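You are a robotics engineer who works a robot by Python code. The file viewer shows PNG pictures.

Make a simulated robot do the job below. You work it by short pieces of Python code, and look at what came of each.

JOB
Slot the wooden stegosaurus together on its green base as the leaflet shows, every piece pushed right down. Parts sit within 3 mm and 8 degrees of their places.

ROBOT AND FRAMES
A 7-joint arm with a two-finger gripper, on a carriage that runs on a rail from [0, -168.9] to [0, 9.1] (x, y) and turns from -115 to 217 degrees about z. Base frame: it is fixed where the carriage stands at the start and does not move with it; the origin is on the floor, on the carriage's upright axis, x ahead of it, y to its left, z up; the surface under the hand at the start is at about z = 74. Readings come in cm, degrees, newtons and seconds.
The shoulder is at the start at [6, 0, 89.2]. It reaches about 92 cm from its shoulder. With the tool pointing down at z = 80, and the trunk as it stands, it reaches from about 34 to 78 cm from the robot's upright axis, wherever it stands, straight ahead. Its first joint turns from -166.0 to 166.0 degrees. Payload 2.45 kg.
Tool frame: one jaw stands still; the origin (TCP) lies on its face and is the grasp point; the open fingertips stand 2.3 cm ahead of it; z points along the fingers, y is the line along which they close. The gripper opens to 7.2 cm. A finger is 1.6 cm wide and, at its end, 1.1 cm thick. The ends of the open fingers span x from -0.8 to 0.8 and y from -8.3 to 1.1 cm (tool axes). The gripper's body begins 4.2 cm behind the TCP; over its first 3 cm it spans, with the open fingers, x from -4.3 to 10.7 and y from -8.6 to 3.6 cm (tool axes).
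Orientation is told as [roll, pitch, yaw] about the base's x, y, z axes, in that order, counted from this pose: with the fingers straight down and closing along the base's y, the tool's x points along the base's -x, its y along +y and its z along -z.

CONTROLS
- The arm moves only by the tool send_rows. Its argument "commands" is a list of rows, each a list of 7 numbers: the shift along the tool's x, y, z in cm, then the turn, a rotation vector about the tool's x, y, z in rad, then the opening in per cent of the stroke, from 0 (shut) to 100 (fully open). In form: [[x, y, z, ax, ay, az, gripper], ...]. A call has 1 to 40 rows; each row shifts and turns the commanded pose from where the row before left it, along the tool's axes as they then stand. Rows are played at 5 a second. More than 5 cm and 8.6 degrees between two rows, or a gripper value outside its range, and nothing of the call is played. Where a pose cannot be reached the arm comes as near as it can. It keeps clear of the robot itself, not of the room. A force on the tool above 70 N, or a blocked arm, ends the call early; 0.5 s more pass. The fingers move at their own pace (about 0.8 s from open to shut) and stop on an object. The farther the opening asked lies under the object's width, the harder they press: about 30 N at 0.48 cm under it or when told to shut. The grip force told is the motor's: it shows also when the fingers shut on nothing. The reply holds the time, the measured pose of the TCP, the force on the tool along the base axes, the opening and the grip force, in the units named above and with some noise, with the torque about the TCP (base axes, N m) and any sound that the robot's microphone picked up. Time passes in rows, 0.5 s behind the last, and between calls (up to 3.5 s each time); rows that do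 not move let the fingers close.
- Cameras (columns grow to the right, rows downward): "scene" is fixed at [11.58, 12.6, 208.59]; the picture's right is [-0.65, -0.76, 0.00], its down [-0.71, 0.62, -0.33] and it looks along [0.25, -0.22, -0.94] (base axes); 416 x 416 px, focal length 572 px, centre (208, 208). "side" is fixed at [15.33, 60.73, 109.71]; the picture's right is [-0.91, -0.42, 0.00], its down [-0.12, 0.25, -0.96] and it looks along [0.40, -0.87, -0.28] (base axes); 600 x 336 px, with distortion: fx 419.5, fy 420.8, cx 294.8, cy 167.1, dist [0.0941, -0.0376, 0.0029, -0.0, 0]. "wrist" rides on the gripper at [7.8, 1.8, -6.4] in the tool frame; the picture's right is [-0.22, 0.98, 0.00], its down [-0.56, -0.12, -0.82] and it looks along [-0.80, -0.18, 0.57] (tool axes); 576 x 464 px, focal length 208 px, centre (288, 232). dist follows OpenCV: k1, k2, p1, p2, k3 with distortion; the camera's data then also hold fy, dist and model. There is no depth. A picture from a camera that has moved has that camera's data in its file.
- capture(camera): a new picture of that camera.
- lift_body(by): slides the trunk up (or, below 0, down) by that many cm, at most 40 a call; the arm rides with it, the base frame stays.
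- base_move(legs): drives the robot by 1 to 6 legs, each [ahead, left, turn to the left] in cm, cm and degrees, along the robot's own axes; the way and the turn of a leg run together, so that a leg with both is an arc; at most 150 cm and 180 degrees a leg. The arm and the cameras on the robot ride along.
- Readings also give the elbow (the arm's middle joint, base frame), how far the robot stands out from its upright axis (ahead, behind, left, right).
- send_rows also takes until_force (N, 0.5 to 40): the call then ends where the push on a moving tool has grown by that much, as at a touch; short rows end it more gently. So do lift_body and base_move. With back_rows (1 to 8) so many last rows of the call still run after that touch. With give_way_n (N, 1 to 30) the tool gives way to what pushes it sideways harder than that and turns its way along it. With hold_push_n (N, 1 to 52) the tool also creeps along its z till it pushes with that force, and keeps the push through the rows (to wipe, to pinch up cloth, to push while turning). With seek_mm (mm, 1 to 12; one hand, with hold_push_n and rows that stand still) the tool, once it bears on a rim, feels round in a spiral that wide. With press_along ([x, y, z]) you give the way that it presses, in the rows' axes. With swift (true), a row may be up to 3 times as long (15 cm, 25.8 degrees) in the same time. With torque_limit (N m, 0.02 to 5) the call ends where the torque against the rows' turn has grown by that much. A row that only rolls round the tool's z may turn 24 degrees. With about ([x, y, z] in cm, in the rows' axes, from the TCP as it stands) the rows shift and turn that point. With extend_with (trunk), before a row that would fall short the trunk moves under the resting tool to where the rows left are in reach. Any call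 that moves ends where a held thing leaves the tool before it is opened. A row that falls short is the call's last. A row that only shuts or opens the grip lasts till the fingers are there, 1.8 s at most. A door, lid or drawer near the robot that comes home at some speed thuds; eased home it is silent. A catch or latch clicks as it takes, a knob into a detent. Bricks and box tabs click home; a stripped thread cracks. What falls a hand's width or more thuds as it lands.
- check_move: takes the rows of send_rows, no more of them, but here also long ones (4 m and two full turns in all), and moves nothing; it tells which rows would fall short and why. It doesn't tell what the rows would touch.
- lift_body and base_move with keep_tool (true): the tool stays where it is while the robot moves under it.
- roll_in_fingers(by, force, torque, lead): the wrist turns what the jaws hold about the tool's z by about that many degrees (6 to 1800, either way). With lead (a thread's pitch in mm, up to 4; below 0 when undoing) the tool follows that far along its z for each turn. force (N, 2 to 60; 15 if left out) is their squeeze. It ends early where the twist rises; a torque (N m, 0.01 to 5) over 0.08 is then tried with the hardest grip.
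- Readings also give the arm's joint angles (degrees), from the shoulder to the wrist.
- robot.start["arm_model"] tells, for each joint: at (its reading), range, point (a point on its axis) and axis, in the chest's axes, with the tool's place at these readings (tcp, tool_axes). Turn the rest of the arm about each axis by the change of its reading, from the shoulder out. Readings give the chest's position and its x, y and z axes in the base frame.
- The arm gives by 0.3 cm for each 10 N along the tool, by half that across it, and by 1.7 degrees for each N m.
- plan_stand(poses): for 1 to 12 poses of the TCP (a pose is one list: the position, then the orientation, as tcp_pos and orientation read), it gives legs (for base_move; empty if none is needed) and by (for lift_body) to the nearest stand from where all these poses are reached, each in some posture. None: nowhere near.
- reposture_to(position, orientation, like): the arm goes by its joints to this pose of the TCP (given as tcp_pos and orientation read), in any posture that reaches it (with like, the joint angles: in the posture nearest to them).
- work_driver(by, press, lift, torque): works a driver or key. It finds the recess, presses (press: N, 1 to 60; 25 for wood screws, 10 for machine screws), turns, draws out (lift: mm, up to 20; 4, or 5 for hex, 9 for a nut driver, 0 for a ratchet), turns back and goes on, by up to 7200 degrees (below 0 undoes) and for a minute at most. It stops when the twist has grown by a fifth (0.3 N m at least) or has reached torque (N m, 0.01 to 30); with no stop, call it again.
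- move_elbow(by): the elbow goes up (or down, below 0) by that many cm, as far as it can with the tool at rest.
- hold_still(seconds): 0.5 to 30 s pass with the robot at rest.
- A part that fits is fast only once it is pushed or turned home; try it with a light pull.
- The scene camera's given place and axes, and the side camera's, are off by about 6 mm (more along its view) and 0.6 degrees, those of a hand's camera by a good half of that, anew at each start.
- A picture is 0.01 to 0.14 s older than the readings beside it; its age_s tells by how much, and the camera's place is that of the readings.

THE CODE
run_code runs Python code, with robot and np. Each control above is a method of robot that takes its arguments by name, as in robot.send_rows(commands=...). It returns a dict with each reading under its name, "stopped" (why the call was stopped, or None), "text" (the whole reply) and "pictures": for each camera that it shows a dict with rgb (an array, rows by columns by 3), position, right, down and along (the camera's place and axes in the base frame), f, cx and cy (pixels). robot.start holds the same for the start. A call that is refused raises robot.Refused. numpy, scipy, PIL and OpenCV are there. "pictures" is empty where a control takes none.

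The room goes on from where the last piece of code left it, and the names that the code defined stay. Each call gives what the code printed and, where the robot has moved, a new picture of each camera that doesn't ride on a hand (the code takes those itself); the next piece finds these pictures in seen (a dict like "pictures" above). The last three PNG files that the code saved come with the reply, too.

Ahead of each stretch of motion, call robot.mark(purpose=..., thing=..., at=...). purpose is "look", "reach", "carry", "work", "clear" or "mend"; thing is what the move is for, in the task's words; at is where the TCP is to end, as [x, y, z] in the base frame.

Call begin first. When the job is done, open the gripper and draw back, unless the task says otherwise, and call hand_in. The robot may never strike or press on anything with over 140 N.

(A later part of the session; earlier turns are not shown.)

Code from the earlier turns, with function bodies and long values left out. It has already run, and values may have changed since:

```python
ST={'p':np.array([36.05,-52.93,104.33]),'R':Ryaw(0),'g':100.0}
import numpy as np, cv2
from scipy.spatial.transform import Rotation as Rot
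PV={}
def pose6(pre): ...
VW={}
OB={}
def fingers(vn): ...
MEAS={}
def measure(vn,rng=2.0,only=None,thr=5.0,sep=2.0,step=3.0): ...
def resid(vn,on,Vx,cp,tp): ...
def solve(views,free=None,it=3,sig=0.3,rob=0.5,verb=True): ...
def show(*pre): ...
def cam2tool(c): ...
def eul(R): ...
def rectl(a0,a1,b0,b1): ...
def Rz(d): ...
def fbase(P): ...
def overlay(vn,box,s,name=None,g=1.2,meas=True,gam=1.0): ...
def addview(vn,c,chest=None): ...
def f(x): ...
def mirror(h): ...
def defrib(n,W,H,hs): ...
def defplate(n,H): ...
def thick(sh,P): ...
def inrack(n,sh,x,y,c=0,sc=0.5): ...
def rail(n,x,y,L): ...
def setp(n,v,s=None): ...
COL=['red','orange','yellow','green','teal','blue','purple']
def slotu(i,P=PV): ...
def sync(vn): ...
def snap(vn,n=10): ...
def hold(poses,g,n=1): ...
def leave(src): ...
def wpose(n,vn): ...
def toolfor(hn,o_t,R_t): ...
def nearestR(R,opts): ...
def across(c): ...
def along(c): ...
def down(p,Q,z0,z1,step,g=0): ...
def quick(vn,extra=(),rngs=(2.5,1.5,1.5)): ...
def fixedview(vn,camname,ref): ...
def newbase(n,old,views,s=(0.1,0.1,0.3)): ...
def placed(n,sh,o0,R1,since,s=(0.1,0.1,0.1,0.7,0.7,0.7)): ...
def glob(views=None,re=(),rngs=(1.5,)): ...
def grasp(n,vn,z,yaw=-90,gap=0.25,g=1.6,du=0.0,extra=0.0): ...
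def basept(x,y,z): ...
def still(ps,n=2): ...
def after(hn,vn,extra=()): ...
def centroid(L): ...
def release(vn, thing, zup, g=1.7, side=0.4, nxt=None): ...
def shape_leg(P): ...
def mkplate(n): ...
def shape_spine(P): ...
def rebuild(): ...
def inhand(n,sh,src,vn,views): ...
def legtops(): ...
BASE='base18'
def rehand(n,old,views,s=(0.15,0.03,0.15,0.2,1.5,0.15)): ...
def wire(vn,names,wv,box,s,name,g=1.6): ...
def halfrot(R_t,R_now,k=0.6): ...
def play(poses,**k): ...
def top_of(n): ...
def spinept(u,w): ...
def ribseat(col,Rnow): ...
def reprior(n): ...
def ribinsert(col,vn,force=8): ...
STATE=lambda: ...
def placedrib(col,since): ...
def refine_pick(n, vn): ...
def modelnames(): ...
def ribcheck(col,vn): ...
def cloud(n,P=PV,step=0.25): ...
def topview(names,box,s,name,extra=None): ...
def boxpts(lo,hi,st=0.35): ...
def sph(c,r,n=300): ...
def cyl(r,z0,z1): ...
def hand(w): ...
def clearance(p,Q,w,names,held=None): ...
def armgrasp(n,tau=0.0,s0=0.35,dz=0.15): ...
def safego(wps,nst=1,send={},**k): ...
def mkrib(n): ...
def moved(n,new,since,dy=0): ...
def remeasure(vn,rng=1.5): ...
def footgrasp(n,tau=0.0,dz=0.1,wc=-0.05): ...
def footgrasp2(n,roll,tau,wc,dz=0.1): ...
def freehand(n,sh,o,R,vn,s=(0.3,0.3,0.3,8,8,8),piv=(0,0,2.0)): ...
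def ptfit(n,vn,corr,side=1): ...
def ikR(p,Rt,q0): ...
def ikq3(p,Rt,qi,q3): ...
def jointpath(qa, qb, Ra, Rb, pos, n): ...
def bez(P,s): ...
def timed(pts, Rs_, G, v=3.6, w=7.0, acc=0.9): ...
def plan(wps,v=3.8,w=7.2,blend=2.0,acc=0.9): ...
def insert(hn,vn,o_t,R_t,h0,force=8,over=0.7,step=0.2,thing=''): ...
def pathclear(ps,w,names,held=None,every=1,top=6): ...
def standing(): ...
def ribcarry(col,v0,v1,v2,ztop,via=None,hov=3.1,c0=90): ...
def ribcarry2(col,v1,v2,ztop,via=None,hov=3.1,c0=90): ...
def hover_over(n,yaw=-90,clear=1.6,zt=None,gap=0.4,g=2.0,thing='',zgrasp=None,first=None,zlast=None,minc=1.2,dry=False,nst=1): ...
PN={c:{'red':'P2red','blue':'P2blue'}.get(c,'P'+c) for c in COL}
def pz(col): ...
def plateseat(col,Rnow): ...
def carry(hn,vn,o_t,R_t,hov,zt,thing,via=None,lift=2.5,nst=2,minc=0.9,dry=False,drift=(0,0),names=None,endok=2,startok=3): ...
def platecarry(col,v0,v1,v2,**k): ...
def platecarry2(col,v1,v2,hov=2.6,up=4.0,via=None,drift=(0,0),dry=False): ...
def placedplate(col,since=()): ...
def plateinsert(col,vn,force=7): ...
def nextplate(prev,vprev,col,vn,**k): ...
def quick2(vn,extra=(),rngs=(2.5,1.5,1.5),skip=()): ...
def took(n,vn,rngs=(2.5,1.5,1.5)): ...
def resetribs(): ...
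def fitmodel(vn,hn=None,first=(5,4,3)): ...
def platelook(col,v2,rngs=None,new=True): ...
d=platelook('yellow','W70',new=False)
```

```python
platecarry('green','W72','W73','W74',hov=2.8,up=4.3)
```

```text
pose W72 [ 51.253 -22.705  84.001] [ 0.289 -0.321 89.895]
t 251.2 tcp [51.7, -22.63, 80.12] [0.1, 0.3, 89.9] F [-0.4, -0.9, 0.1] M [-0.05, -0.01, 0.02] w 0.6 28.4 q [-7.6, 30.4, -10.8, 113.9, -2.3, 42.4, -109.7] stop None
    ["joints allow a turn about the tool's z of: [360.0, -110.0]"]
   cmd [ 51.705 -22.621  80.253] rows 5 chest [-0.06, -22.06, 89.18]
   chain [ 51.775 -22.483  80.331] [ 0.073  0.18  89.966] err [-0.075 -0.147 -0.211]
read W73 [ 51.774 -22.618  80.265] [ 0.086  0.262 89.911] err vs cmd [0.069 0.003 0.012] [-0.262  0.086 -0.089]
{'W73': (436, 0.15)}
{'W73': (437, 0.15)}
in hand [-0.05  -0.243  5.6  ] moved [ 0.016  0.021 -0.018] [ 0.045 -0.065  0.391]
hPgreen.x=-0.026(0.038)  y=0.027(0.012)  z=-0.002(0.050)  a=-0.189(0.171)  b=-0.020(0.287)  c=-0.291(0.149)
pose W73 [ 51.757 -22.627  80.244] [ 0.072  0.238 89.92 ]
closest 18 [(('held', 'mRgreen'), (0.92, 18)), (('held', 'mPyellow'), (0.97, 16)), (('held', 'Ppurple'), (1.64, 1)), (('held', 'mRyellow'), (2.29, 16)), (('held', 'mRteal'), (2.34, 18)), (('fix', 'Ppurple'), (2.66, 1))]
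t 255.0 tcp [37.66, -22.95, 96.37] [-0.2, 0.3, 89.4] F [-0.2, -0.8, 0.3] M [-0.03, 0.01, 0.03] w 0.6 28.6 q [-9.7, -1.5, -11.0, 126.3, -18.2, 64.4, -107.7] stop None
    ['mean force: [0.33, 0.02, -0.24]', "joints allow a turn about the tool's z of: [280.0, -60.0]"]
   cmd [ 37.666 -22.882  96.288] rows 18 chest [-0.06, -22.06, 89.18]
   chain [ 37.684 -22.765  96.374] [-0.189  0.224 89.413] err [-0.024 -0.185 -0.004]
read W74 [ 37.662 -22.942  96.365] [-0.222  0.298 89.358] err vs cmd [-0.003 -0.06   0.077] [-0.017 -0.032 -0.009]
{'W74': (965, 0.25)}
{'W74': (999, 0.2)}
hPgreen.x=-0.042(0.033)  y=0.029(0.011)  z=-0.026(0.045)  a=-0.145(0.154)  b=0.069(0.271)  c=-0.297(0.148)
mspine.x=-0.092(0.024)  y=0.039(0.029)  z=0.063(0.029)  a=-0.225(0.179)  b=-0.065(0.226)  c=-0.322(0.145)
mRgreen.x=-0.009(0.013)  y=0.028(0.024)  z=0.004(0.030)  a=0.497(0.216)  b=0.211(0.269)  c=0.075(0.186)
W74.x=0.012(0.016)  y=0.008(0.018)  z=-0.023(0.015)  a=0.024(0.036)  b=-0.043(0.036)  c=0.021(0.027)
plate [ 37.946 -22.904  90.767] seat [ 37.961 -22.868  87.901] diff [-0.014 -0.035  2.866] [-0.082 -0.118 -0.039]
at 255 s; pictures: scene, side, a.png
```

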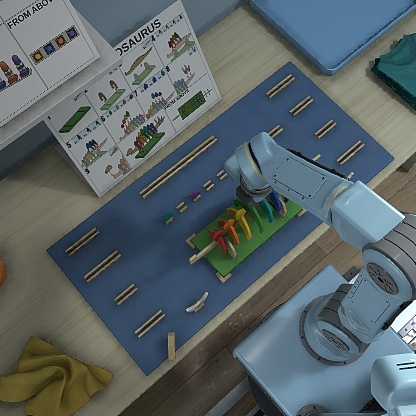

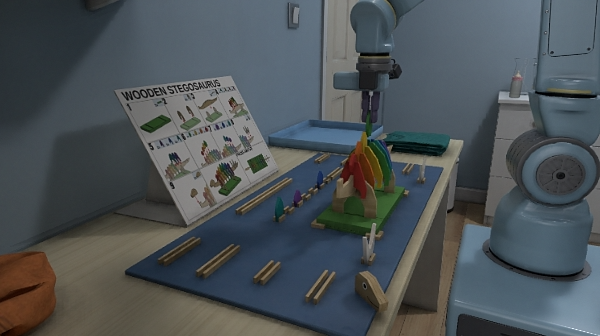

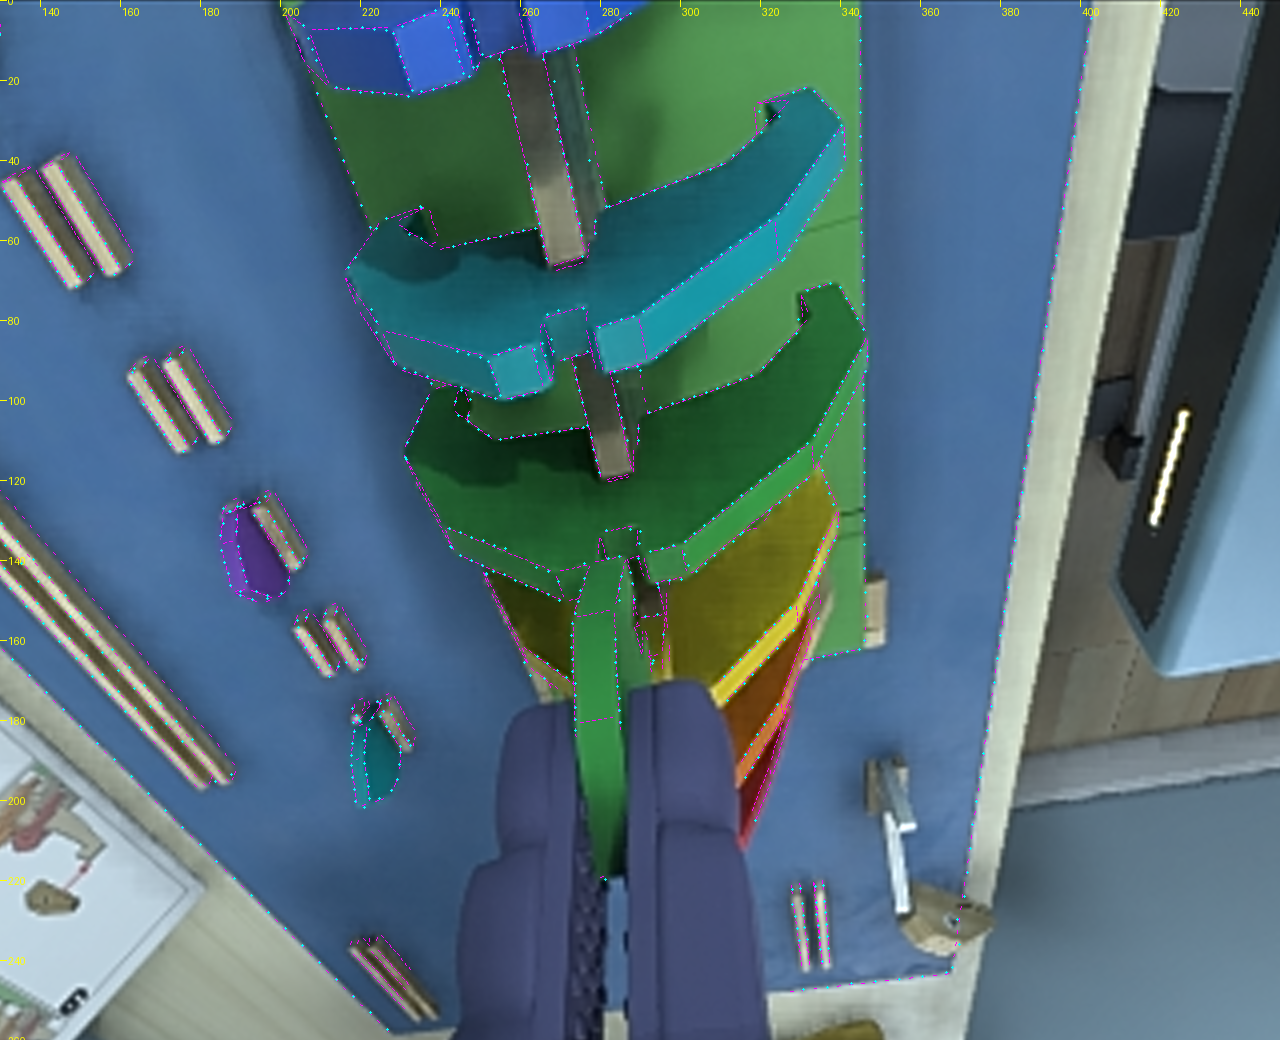

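```python
r=plateinsert('green','W74');d=platelook('green','W75')
```

```text
pose W74 [ 37.674 -22.933  96.342] [-0.265  0.274 89.379]
to [ 37.696 -22.903  93.477] [-0.194  0.225 89.403] shift [ 0.022  0.03  -2.866] [0.049 0.071 0.023]
t 258.8 tcp [37.72, -22.79, 93.34] [-0.2, 0.3, 89.4] F [-0.3, -0.1, 0.9] M [0.01, 0.0, 0.0] w 0.6 28.9 q [-9.5, 1.0, -10.9, 129.6, -15.4, 57.5, -106.1] stop stopped in row 16: the force on the tool changed by as much as was asked; the commanded pose now lies on the row's line, as far along as the tool got
    ["joints allow a turn about the tool's z of: [270.0, -60.0]", "stopped in row 16: the force on the tool changed by as much as was asked; the commanded pose now lies on the row's line, as far along as the tool got"]
   cmd [ 37.72 -22.79  93.34] rows 16 chest [-0.06, -22.06, 89.18]
   chain [ 37.702 -22.732  93.34 ] [-0.118  0.175 89.437] err [ 0.018 -0.058  0.   ]
height over seat -0.13655690750161398
read W75 [ 37.706 -22.789  93.365] [-0.22   0.267 89.383] err vs cmd [-0.014  0.001  0.025] [ 0.033 -0.02  -0.017]
{'W75': (1075, 0.31)}
{'W75': (1109, 0.21)}
hPgreen.x=-0.037(0.033)  y=0.028(0.011)  z=-0.037(0.044)  a=-0.136(0.167)  b=0.051(0.269)  c=-0.282(0.148)
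mspine.x=-0.092(0.021)  y=0.043(0.028)  z=0.043(0.026)  a=-0.267(0.172)  b=-0.015(0.188)  c=-0.332(0.141)
mRgreen.x=-0.009(0.012)  y=0.018(0.024)  z=0.008(0.027)  a=0.630(0.219)  b=-0.026(0.223)  c=-0.031(0.180)
W75.x=0.006(0.014)  y=-0.027(0.015)  z=-0.009(0.014)  a=0.001(0.036)  b=-0.037(0.034)  c=-0.024(0.029)
plate [ 37.984 -22.789  87.792] seat [ 37.957 -22.875  87.885] diff [ 0.028  0.085 -0.093] [-0.056 -0.12  -0.01 ]
at 259 s; pictures: scene, side, a.png
```

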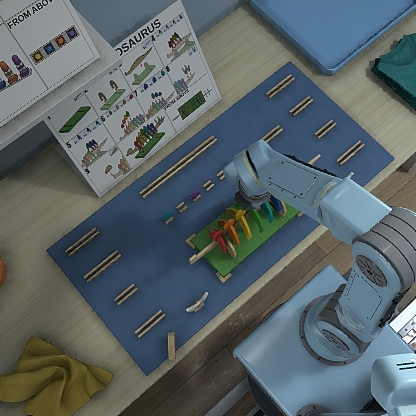

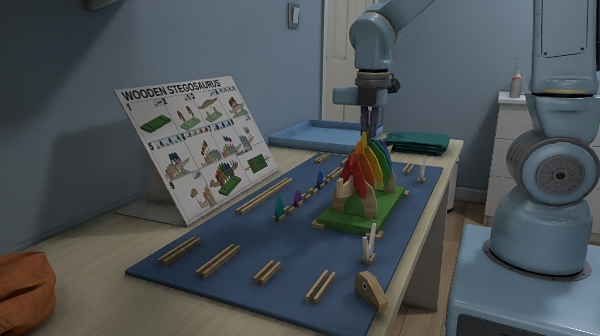

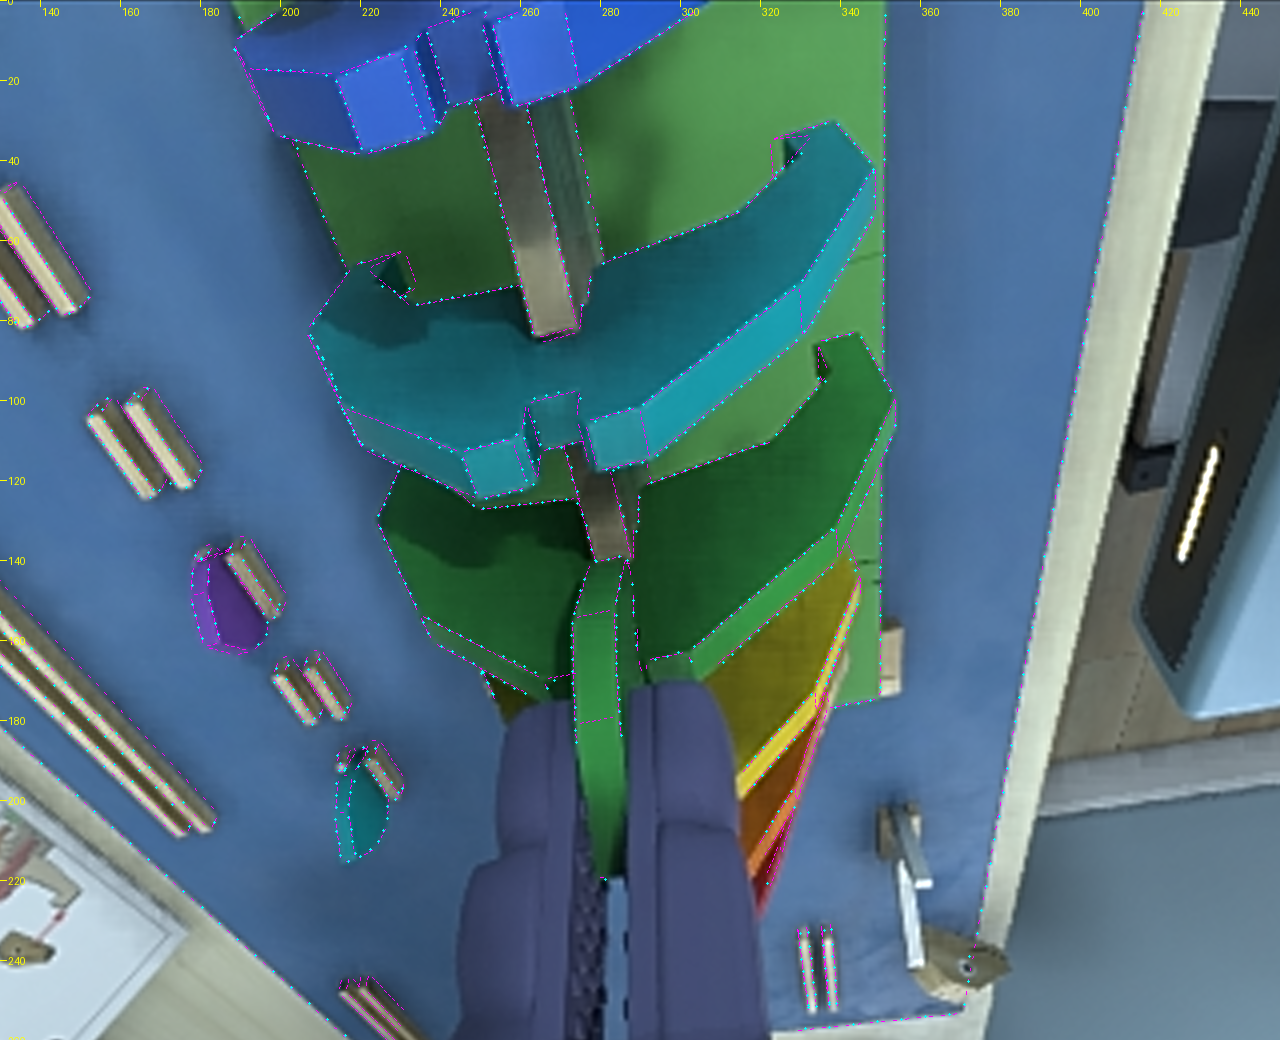

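```python
nextplate('green','W75','teal','W76',zlast=94)
```

```text
pose W75 [ 37.712 -22.816  93.356] [-0.257  0.265 89.359]
t 260.4 tcp [37.26, -22.85, 96.96] [-0.2, 0.3, 89.4] F [-0.7, 0.5, -0.1] M [0.04, -0.02, -0.02] w 1.27 0.1 q [-9.6, -2.6, -10.6, 126.0, -18.9, 66.0, -107.9] stop None
    ["joints allow a turn about the tool's z of: [280.0, -60.0]"]
   cmd [ 37.362 -22.812  97.183] rows 5 chest [-0.07, -22.06, 89.18]
   chain [ 37.361 -22.734  97.167] [-0.118  0.175 89.437] err [-0.101 -0.116 -0.207]
closest 14 [(('fix', 'Pteal'), (1.65, 13)), (('fix', 'mPgreen'), (1.67, 1)), (('mov', 'Pteal'), (1.89, 13)), (('mov', 'mPgreen'), (2.14, 1)), (('fix', 'mPyellow'), (2.44, 3)), (('mov', 'mPyellow'), (3.56, 1))]
t 263.4 tcp [51.24, -9.3, 83.58] [-0.3, -0.1, 89.9] F [0.3, -0.4, 0.0] M [0.0, 0.05, -0.02] w 1.95 0.0 q [-17.3, 27.8, -2.2, 110.2, -11.3, 48.6, -88.4] stop None
    ["joints allow a turn about the tool's z of: [360.0, -120.0]"]
   cmd [51.31  -9.453 83.758] rows 14 chest [-0.06, -22.05, 89.18]
   chain [51.258 -9.335 83.731] [ 0.138 -0.091 90.076] err [-0.018  0.035 -0.151]
read W76 [51.218 -9.38  83.628] [-0.315 -0.031 89.92 ] err vs cmd [-0.092  0.073 -0.13 ] [ 0.031 -0.315 -0.08 ]
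{'W76': (584, 0.18)}
Pteal.x=51.993(0.015)  y=-9.448(0.013)  c=-0.186(0.249)  b=0.231(0.176)
sPteal.H=5.200(0.017)  b=0.819(0.023)  o1u=1.469(0.017)  o1w=2.097(0.054)  o2u=1.111(0.035)  o2w=3.695(0.059)
W76.x=-0.008(0.015)  y=-0.081(0.017)  z=-0.034(0.012)  a=-0.046(0.036)  b=-0.009(0.034)  c=-0.038(0.026)
at 263 s; pictures: scene, side, a.png
```

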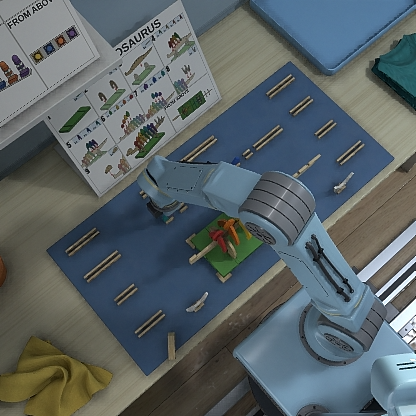

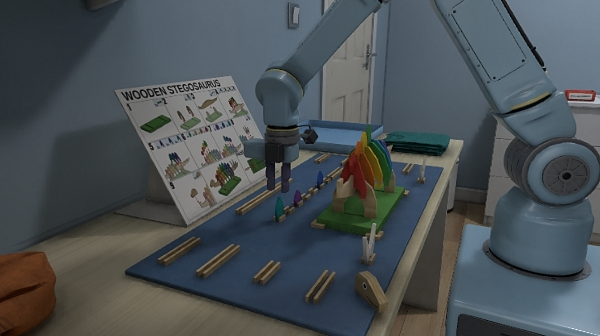

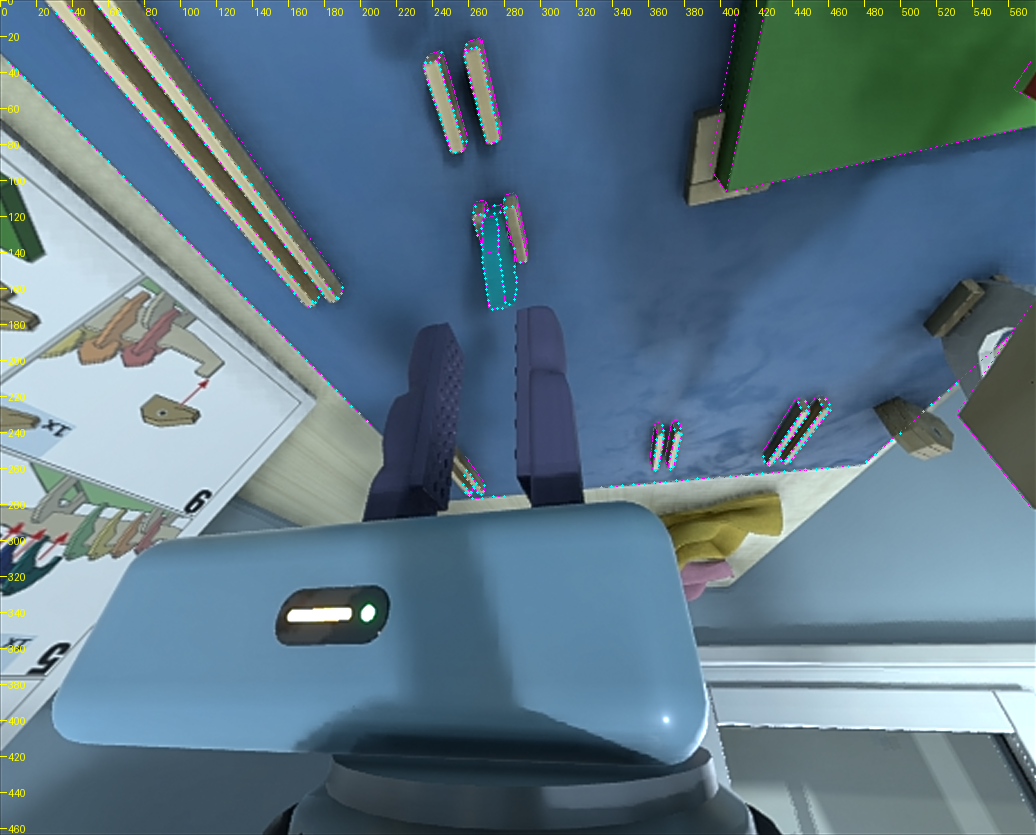

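```python
def sidevia(zt,o_t):
    p0=ST['p'];q=np.array([o_t[0]+4.5,o_t[1]-0.1,zt]);d=(q-p0)*[1,1,0];d/=np.linalg.norm(d)
    return [(np.array([*(p0+d*1.5)[:2],zt-2.0]),None,0,7),(q,None,0,4)]
platecarry('teal','W76','W77','W78',hov=2.8,up=4.5,via=sidevia)
```

```text
pose W76 [51.21  -9.461 83.594] [-0.324  0.015 89.881]
t 265.3 tcp [51.86, -9.46, 79.98] [0.5, 0.1, 90.2] F [0.4, 0.3, 1.0] M [-0.01, 0.0, 0.01] w 0.6 28.9 q [-17.7, 32.2, -3.2, 110.4, -8.7, 44.2, -89.0] stop None
    ["joints allow a turn about the tool's z of: [360.0, -120.0]"]
   cmd [51.712 -9.448 79.911] rows 5 chest [-0.06, -22.06, 89.19]
   chain [51.731 -9.313 80.044] [ 0.461 -0.107 90.195] err [ 0.129 -0.147 -0.064]
read W77 [51.789 -9.478 79.971] [ 0.524  0.103 90.239] err vs cmd [ 0.077 -0.03   0.06 ] [-0.104  0.524  0.239]
{'W77': (459, 0.15)}
{'W77': (460, 0.14)}
in hand [-0.038 -0.243  5.311] moved [-0.021  0.01  -0.025] [-0.094  0.421  0.675]
hPteal.x=-0.006(0.038)  y=0.029(0.012)  z=0.002(0.038)  a=-0.180(0.189)  b=0.084(0.280)  c=-0.285(0.149)
pose W77 [51.773 -9.466 79.948] [ 0.472  0.117 90.205]
closest 20 [(('held', 'mPgreen'), (0.84, 18)), (('held', 'mRteal'), (0.98, 20)), (('fix', 'mPgreen'), (2.08, 20)), (('mov', 'mPgreen'), (2.08, 20)), (('held', 'mRgreen'), (2.28, 18)), (('held', 'mRblue'), (2.56, 18))]
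t 269.4 tcp [37.64, -26.15, 95.72] [-0.4, -0.1, 89.8] F [0.2, -0.4, -0.8] M [-0.04, -0.03, -0.02] w 0.6 29.4 q [-2.5, -0.8, -9.9, 126.5, -17.1, 63.2, -114.2] stop None
    ['mean force: [-0.15, 0.14, -0.21]', "joints allow a turn about the tool's z of: [280.0, -50.0]"]
   cmd [ 37.667 -26.153  95.898] rows 20 chest [-0.06, -22.06, 89.19]
   chain [ 37.62  -26.061  95.926] [-0.188 -0.204 89.4  ] err [ 0.02  -0.089 -0.206]
read W78 [ 37.68  -26.158  95.803] [-0.381 -0.154 89.713] err vs cmd [ 0.012 -0.005 -0.095] [ 0.173 -0.203  0.303]
{'W78': (984, 0.24)}
{'W78': (1011, 0.18)}
hPteal.x=-0.007(0.033)  y=0.026(0.011)  z=-0.004(0.042)  a=-0.152(0.155)  b=0.097(0.270)  c=-0.282(0.148)
mspine.x=-0.088(0.024)  y=0.023(0.021)  z=0.026(0.029)  a=-0.197(0.170)  b=-0.010(0.193)  c=-0.331(0.129)
mRteal.x=-0.018(0.011)  y=-0.038(0.018)  z=-0.027(0.031)  a=0.743(0.220)  b=-0.086(0.250)  c=0.077(0.190)
W78.x=0.025(0.017)  y=-0.014(0.017)  z=0.023(0.014)  a=0.009(0.037)  b=-0.038(0.036)  c=-0.013(0.029)
plate [ 37.992 -26.12   90.523] seat [ 37.931 -26.164  87.772] diff [0.062 0.043 2.751] [ 0.169 -0.268  0.275]
at 269 s; pictures: scene, side, a.png
```

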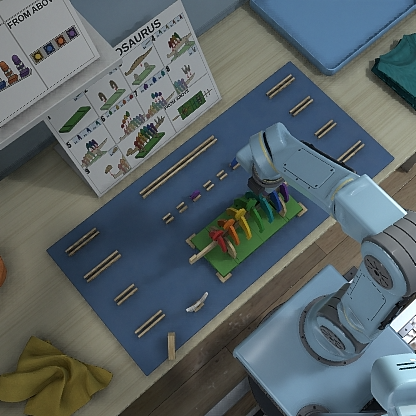

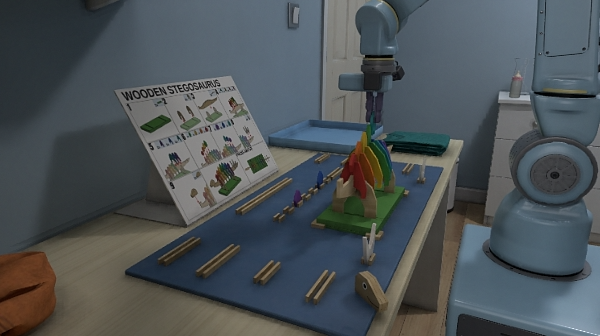

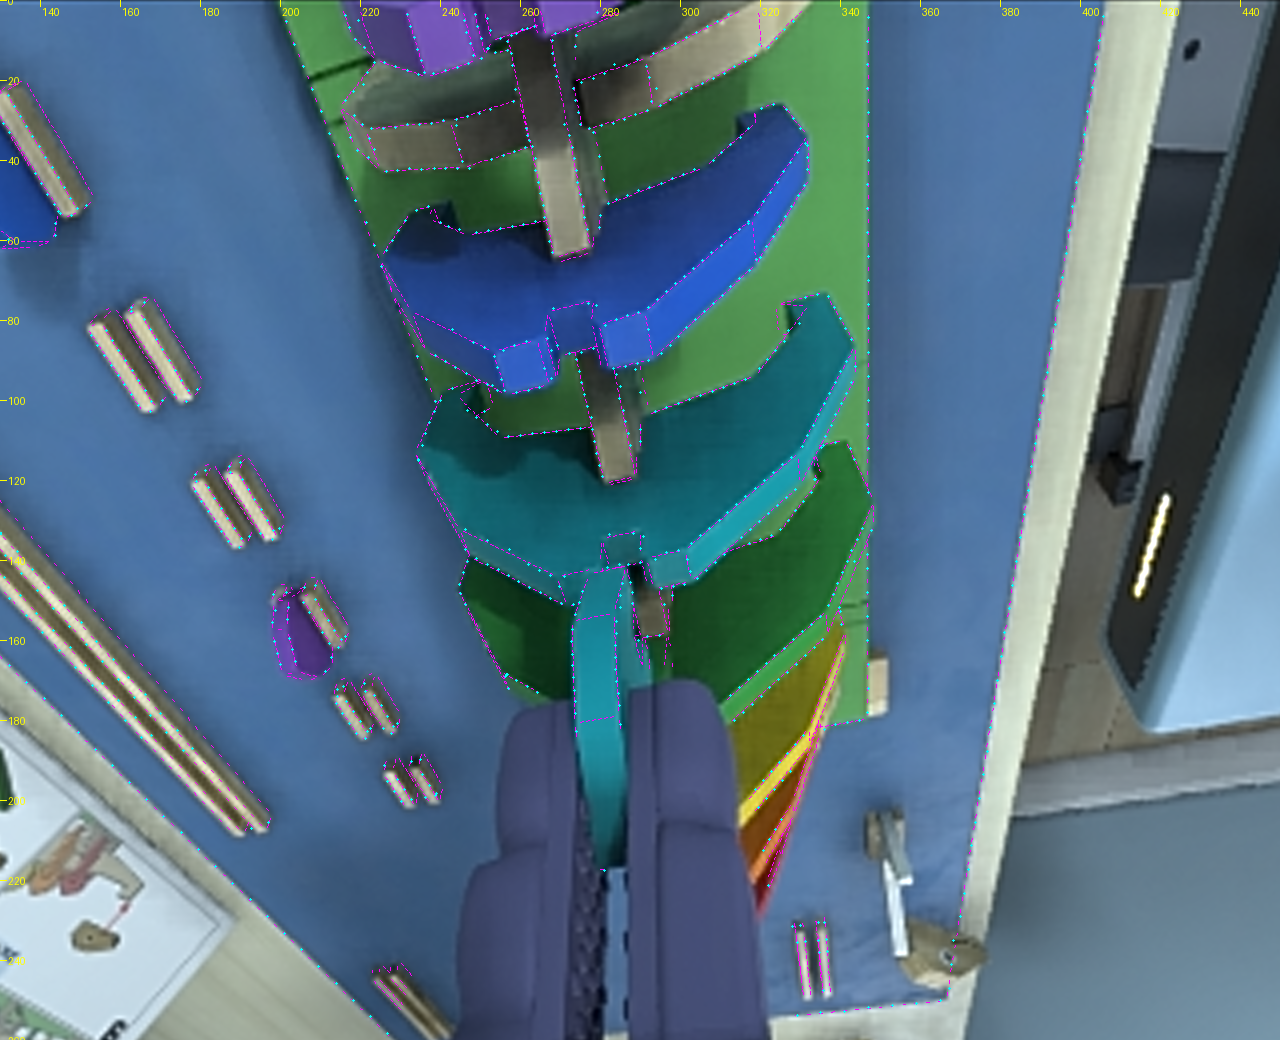

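```python
r=plateinsert('teal','W78');d=platelook('teal','W79')
```

```text
pose W78 [ 37.705 -26.172  95.826] [-0.419 -0.163 89.701]
to [ 37.66  -26.204  93.076] [-0.259 -0.061 89.535] shift [-0.045 -0.032 -2.751] [-0.102  0.161 -0.165]
t 273.1 tcp [37.53, -26.12, 92.84] [-0.4, 0.0, 89.3] F [-0.5, -0.2, 1.7] M [0.03, 0.01, 0.01] w 0.6 28.7 q [-2.2, 1.4, -10.0, 130.0, -14.4, 56.3, -112.3] stop stopped in row 15: the force on the tool changed by as much as was asked; the commanded pose now lies on the row's line, as far along as the tool got
    ["joints allow a turn about the tool's z of: [280.0, -60.0]", "stopped in row 15: the force on the tool changed by as much as was asked; the commanded pose now lies on the row's line, as far along as the tool got"]
   cmd [ 37.53 -26.12  92.84] rows 15 chest [-0.06, -22.06, 89.19]
   chain [ 37.561 -26.09   92.84 ] [-0.028 -0.1   89.235] err [-0.031 -0.03   0.   ]
height over seat -0.23571919969938904
read W79 [ 37.527 -26.14   92.913] [-0.415 -0.119 89.171] err vs cmd [-0.003 -0.02   0.073] [ 0.119 -0.017 -0.129]
{'W79': (1114, 0.23)}
{'W79': (1138, 0.21)}
hPteal.x=0.015(0.032)  y=0.034(0.011)  z=-0.001(0.045)  a=-0.168(0.169)  b=0.215(0.274)  c=-0.273(0.148)
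mspine.x=-0.082(0.023)  y=0.015(0.026)  z=0.010(0.026)  a=-0.120(0.165)  b=-0.403(0.196)  c=-0.336(0.123)
mRteal.x=-0.036(0.012)  y=-0.019(0.024)  z=-0.051(0.028)  a=1.203(0.242)  b=-0.363(0.261)  c=-0.034(0.180)
W79.x=0.030(0.015)  y=-0.022(0.015)  z=-0.004(0.013)  a=0.026(0.035)  b=-0.023(0.035)  c=0.014(0.029)
plate [ 37.837 -26.145  87.602] seat [ 37.856 -26.186  87.729] diff [-0.019  0.04  -0.126] [ 0.033 -0.271 -0.191]
at 273 s; pictures: scene, side, a.png
```

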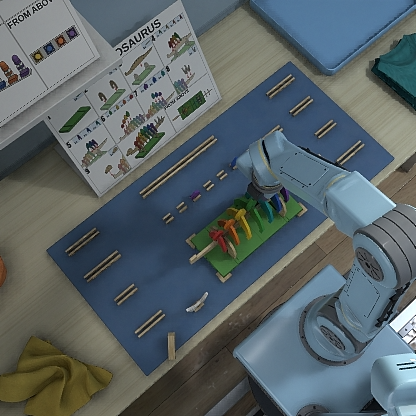

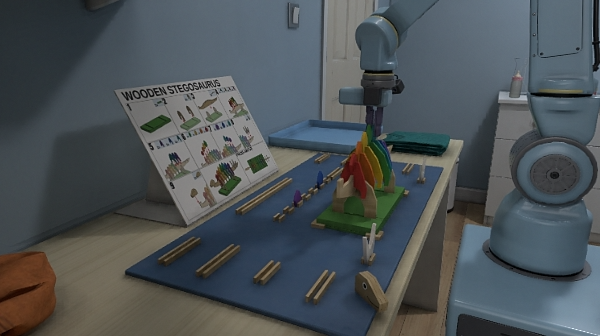

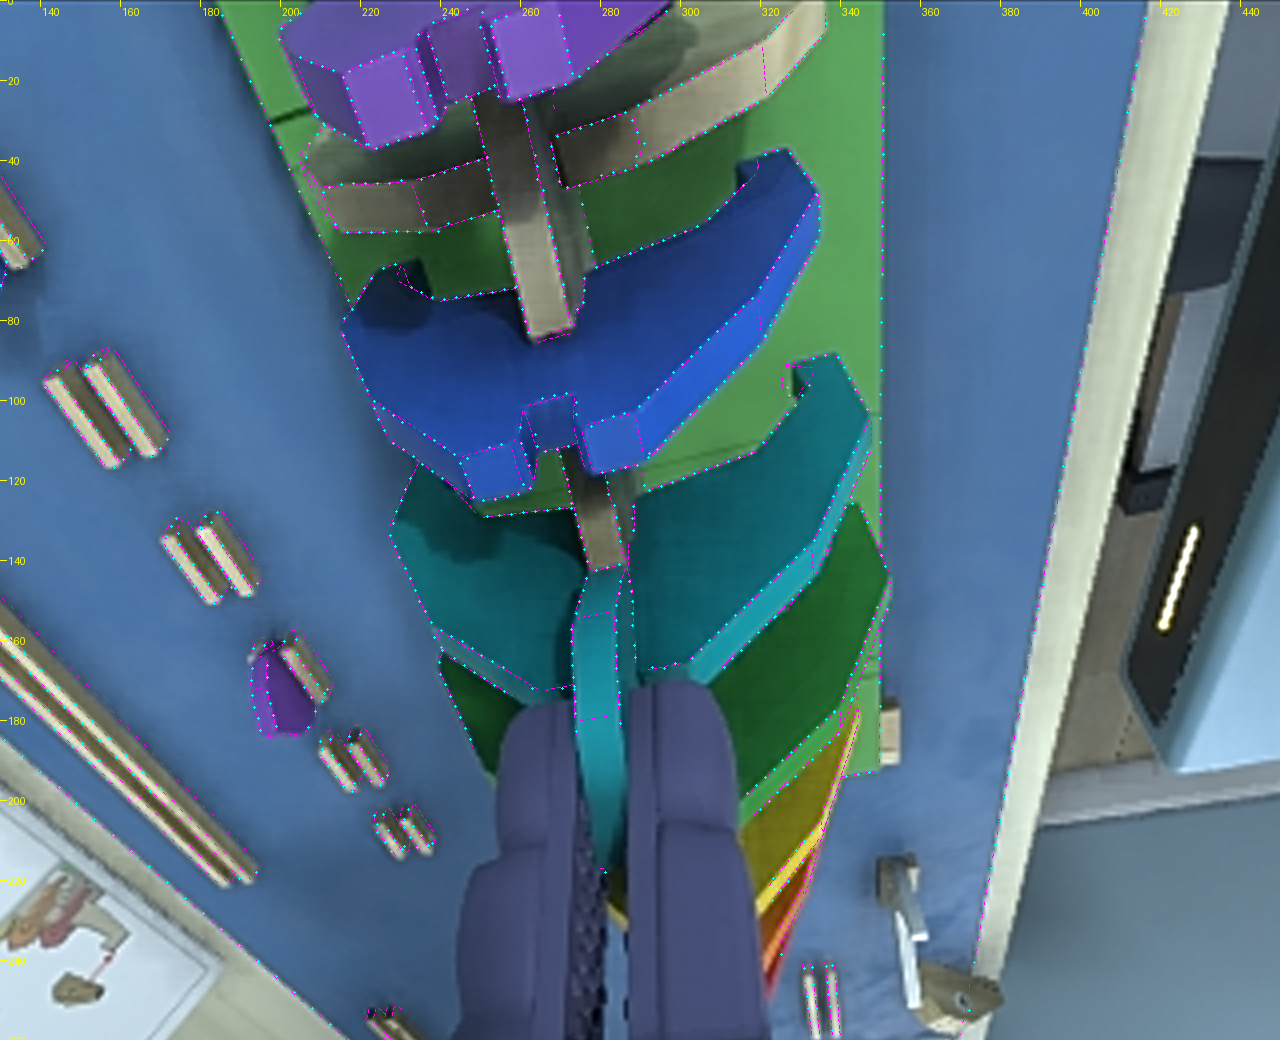

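```python
nextplate('teal','W79','blue','W80',zlast=93)
```

```text
pose W79 [ 37.556 -26.162  92.908] [-0.438 -0.146 89.185]
t 274.7 tcp [37.33, -26.16, 96.46] [-0.1, 0.3, 89.1] F [0.0, -0.3, 0.0] M [0.01, 0.01, 0.01] w 1.31 0.0 q [-2.5, -1.7, -9.7, 126.1, -18.3, 65.0, -113.7] stop None
    ["joints allow a turn about the tool's z of: [280.0, -50.0]"]
   cmd [ 37.206 -26.157  96.603] rows 5 chest [-0.06, -22.06, 89.19]
   chain [ 37.237 -26.083  96.537] [-0.028 -0.1   89.235] err [ 0.093 -0.077 -0.077]
closest 13 [(('fix', 'mPteal'), (1.62, 3)), (('fix', 'P2blue'), (1.65, 12)), (('mov', 'P2blue'), (1.89, 13)), (('mov', 'mPteal'), (2.15, 1)), (('fix', 'mPgreen'), (2.68, 1)), (('mov', 'mPgreen'), (2.99, 1))]
t 277.4 tcp [51.27, -31.63, 82.89] [0.4, 0.3, 90.2] F [-0.5, -0.7, 1.1] M [-0.03, -0.02, -0.01] w 1.9 0.1 q [5.1, 28.1, -8.9, 111.6, -6.5, 47.8, -120.1] stop None
    ["joints allow a turn about the tool's z of: [360.0, -90.0]"]
   cmd [ 51.302 -31.611  83.053] rows 13 chest [-0.06, -22.06, 89.19]
   chain [ 51.24  -31.534  82.89 ] [ 0.411  0.04  90.051] err [ 0.03  -0.096  0.   ]
read W80 [ 51.23  -31.633  82.958] [ 0.387  0.183 90.101] err vs cmd [-0.073 -0.022 -0.094] [-0.183  0.387  0.1  ]
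{'W80': (1393, 0.47)}
P2blue.x=51.989(0.013)  y=-31.612(0.011)  c=0.542(0.245)  b=0.248(0.188)
sPblue.H=4.491(0.016)  b=0.854(0.020)  o1u=1.489(0.012)  o1w=1.952(0.028)  o2u=1.102(0.028)  o2w=3.281(0.046)
W80.x=-0.005(0.014)  y=0.015(0.015)  z=0.016(0.016)  a=-0.017(0.044)  b=-0.031(0.048)  c=-0.050(0.035)
at 277 s; pictures: scene, side, a.png
```

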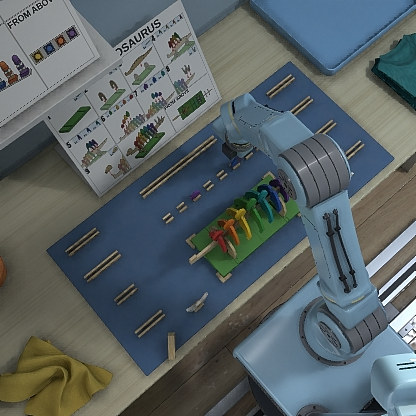

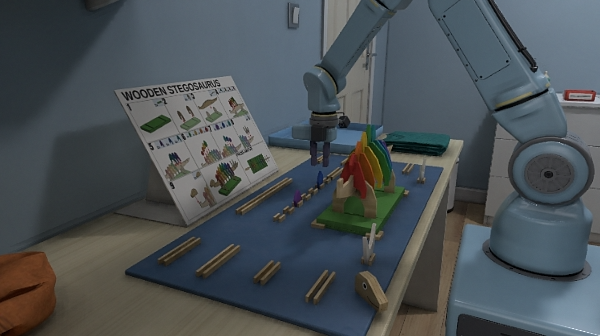

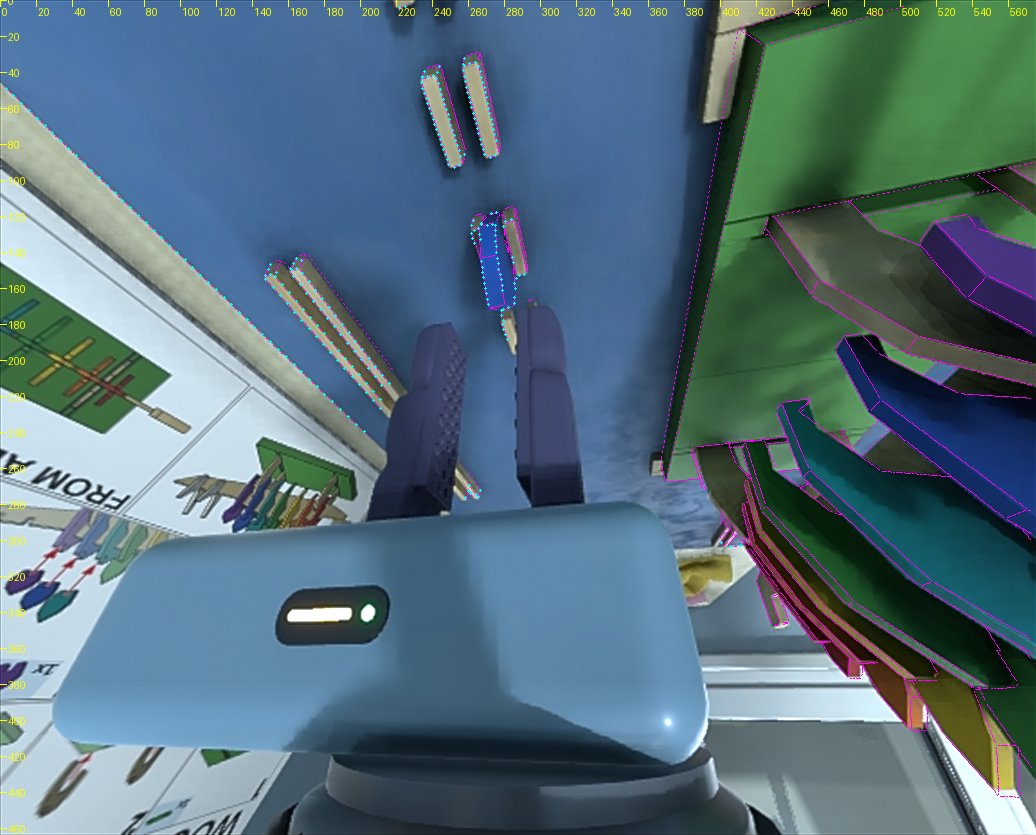

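```python
platecarry('blue','W80','W81','W82',hov=2.8,up=4.5)
```

```text
pose W80 [ 51.224 -31.619  82.974] [ 0.357  0.2   90.051]
t 279.3 tcp [51.71, -31.6, 79.43] [-0.3, 0.1, 90.2] F [-0.1, 0.2, 0.5] M [0.0, -0.04, 0.01] w 0.61 30.0 q [4.9, 32.0, -9.3, 112.7, -2.3, 41.4, -120.5] stop None
    ["joints allow a turn about the tool's z of: [360.0, -100.0]"]
   cmd [ 51.708 -31.612  79.44 ] rows 5 chest [0.01, -22.03, 89.11]
   chain [ 51.721 -31.517  79.356] [ 0.055 -0.16  90.   ] err [-0.011 -0.083  0.074]
read W81 [ 51.672 -31.628  79.448] [-0.301  0.087 90.163] err vs cmd [-0.035 -0.016  0.008] [-0.087 -0.301  0.163]
{'W81': (304, 0.2)}
{'W81': (302, 0.2)}
in hand [-0.03  -0.235  4.806] moved [-0.061 -0.023  0.029] [-0.17  -0.378 -0.132]
hP2blue.x=-0.017(0.032)  y=0.038(0.011)  z=0.006(0.036)  a=-0.199(0.190)  b=0.138(0.262)  c=-0.305(0.148)
pose W81 [ 51.665 -31.655  79.484] [-0.329  0.121 90.104]
closest 18 [(('held', 'mPteal'), (0.6, 18)), (('held', 'mRblue'), (0.93, 18)), (('fix', 'mPteal'), (1.56, 16)), (('mov', 'mPteal'), (1.57, 18)), (('held', 'mRteal'), (1.98, 16)), (('held', 'mRpurple'), (2.82, 18))]
t 283.0 tcp [37.65, -29.34, 94.66] [-0.3, -0.2, 89.2] F [0.9, 0.2, 0.2] M [0.01, 0.01, 0.0] w 0.61 29.1 q [3.2, 1.0, -10.0, 126.9, -15.9, 60.8, -119.0] stop None
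    ['mean force: [-0.08, 0.19, -0.29]', "joints allow a turn about the tool's z of: [290.0, -50.0]"]
   cmd [ 37.624 -29.355  94.685] rows 18 chest [0.01, -22.03, 89.11]
   chain [ 37.786 -29.266  94.662] [ 0.188 -0.327 89.183] err [-0.136 -0.074 -0.002]
read W82 [ 37.662 -29.308  94.667] [-0.231 -0.206 89.155] err vs cmd [ 0.038  0.047 -0.018] [ 0.154 -0.034 -0.134]
{'W82': (931, 0.18)}
{'W82': (934, 0.15)}
hP2blue.x=-0.032(0.034)  y=0.033(0.011)  z=0.016(0.036)  a=-0.126(0.161)  b=0.010(0.282)  c=-0.286(0.148)
mspine.x=-0.097(0.025)  y=0.051(0.030)  z=-0.008(0.031)  a=-0.035(0.171)  b=-0.105(0.173)  c=-0.228(0.104)
mRblue.x=-0.007(0.010)  y=0.013(0.026)  z=-0.012(0.030)  a=0.375(0.236)  b=0.036(0.236)  c=-0.364(0.189)
W82.x=-0.000(0.017)  y=-0.017(0.017)  z=-0.002(0.014)  a=0.008(0.037)  b=-0.027(0.038)  c=-0.040(0.032)
plate [ 37.929 -29.258  89.85 ] seat [ 37.921 -29.288  87.045] diff [0.009 0.03  2.805] [ 0.29  -0.135 -0.19 ]
at 283 s; pictures: scene, side, a.png
```

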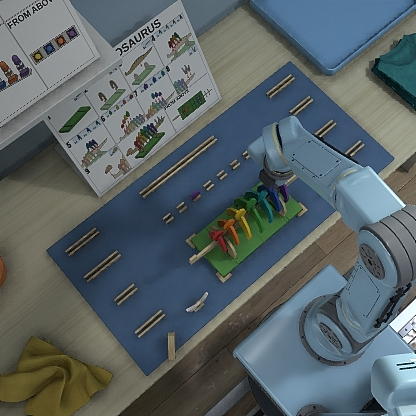

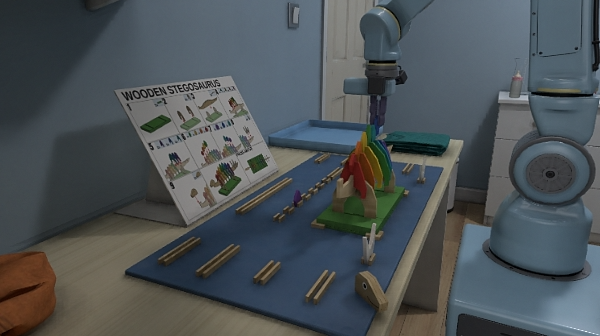

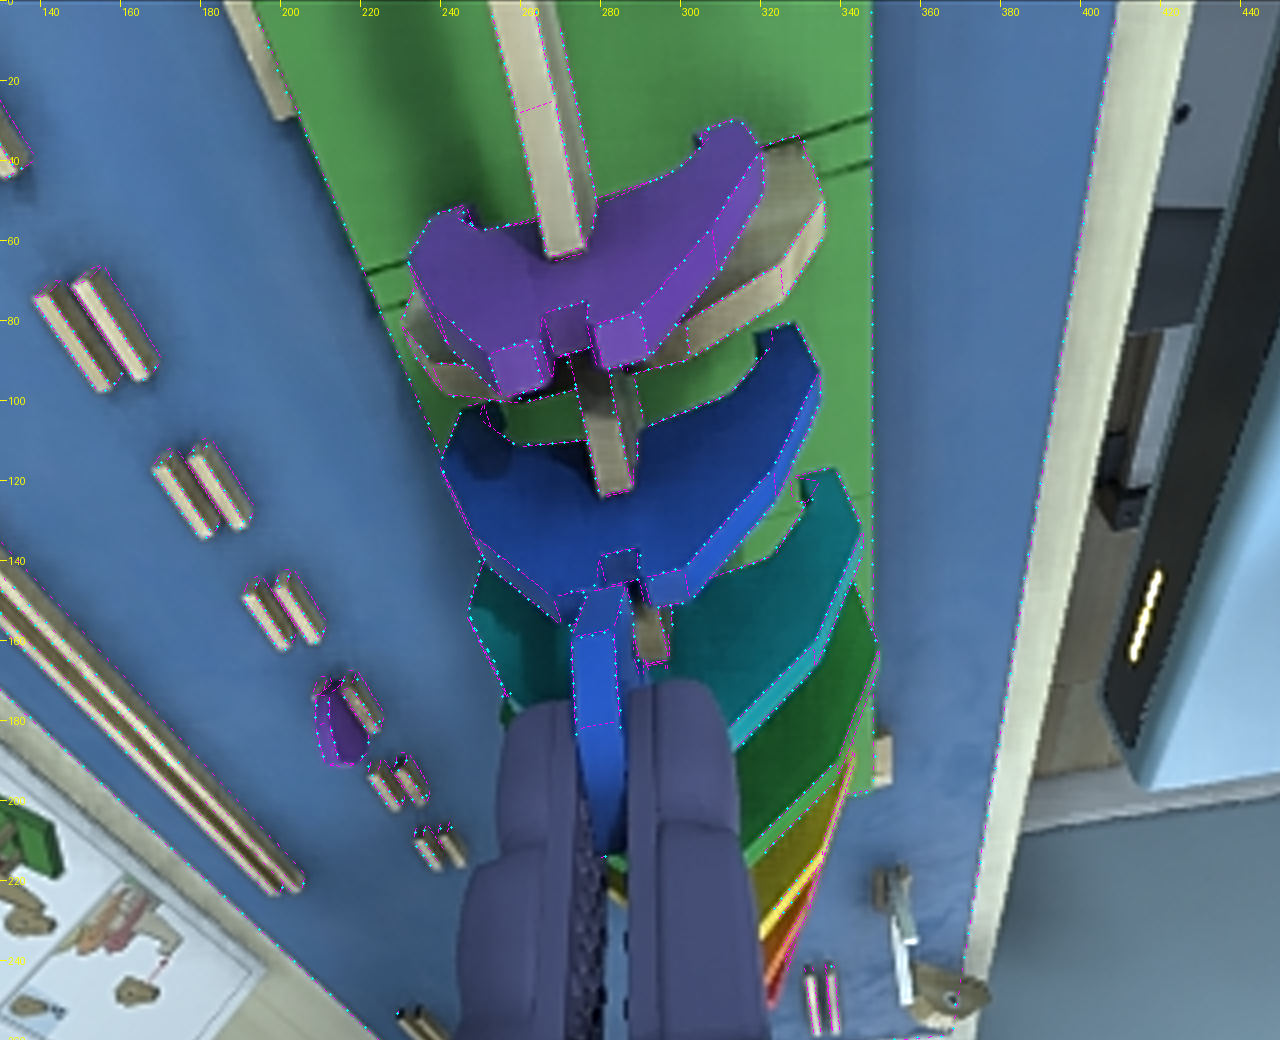

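```python
r=plateinsert('blue','W82');d=platelook('blue','W83')
```

```text
pose W82 [ 37.662 -29.325  94.664] [-0.257 -0.215 89.115]
to [ 37.661 -29.339  91.86 ] [-0.179 -0.04  89.228] shift [-0.001 -0.014 -2.805] [-0.174  0.081  0.114]
t 286.7 tcp [37.8, -29.38, 91.84] [0.1, 0.1, 89.2] F [-0.4, 0.3, 1.9] M [-0.01, 0.03, 0.0] w 0.61 29.0 q [3.4, 3.8, -10.0, 129.6, -13.8, 54.5, -117.5] stop stopped in row 16: the force on the tool changed by as much as was asked; the commanded pose now lies on the row's line, as far along as the tool got
    ["joints allow a turn about the tool's z of: [290.0, -50.0]", "stopped in row 16: the force on the tool changed by as much as was asked; the commanded pose now lies on the row's line, as far along as the tool got"]
   cmd [ 37.8  -29.38  91.84] rows 16 chest [0.01, -22.03, 89.11]
   chain [ 37.758 -29.273  91.84 ] [ 0.266 -0.152 89.298] err [ 0.042 -0.107  0.   ]
height over seat -0.01969272318413573
read W83 [ 37.823 -29.375  91.842] [ 0.088  0.138 89.198] err vs cmd [0.023 0.005 0.002] [-0.038 -0.011 -0.002]
{'W83': (984, 0.19)}
{'W83': (1004, 0.15)}
hP2blue.x=-0.023(0.032)  y=0.037(0.011)  z=0.014(0.044)  a=-0.158(0.187)  b=0.105(0.269)  c=-0.281(0.149)
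mspine.x=-0.103(0.024)  y=-0.058(0.029)  z=-0.016(0.029)  a=0.016(0.166)  b=0.370(0.164)  c=-0.233(0.100)
mRblue.x=0.023(0.011)  y=0.003(0.026)  z=-0.004(0.027)  a=0.833(0.287)  b=0.212(0.244)  c=-0.706(0.177)
W83.x=-0.036(0.014)  y=-0.045(0.015)  z=-0.029(0.012)  a=-0.006(0.036)  b=0.006(0.036)  c=-0.061(0.031)
plate [ 38.018 -29.397  86.998] seat [ 38.005 -29.434  87.038] diff [ 0.013  0.037 -0.04 ] [-0.159  0.255  0.005]
at 287 s; pictures: scene, side, a.png
```

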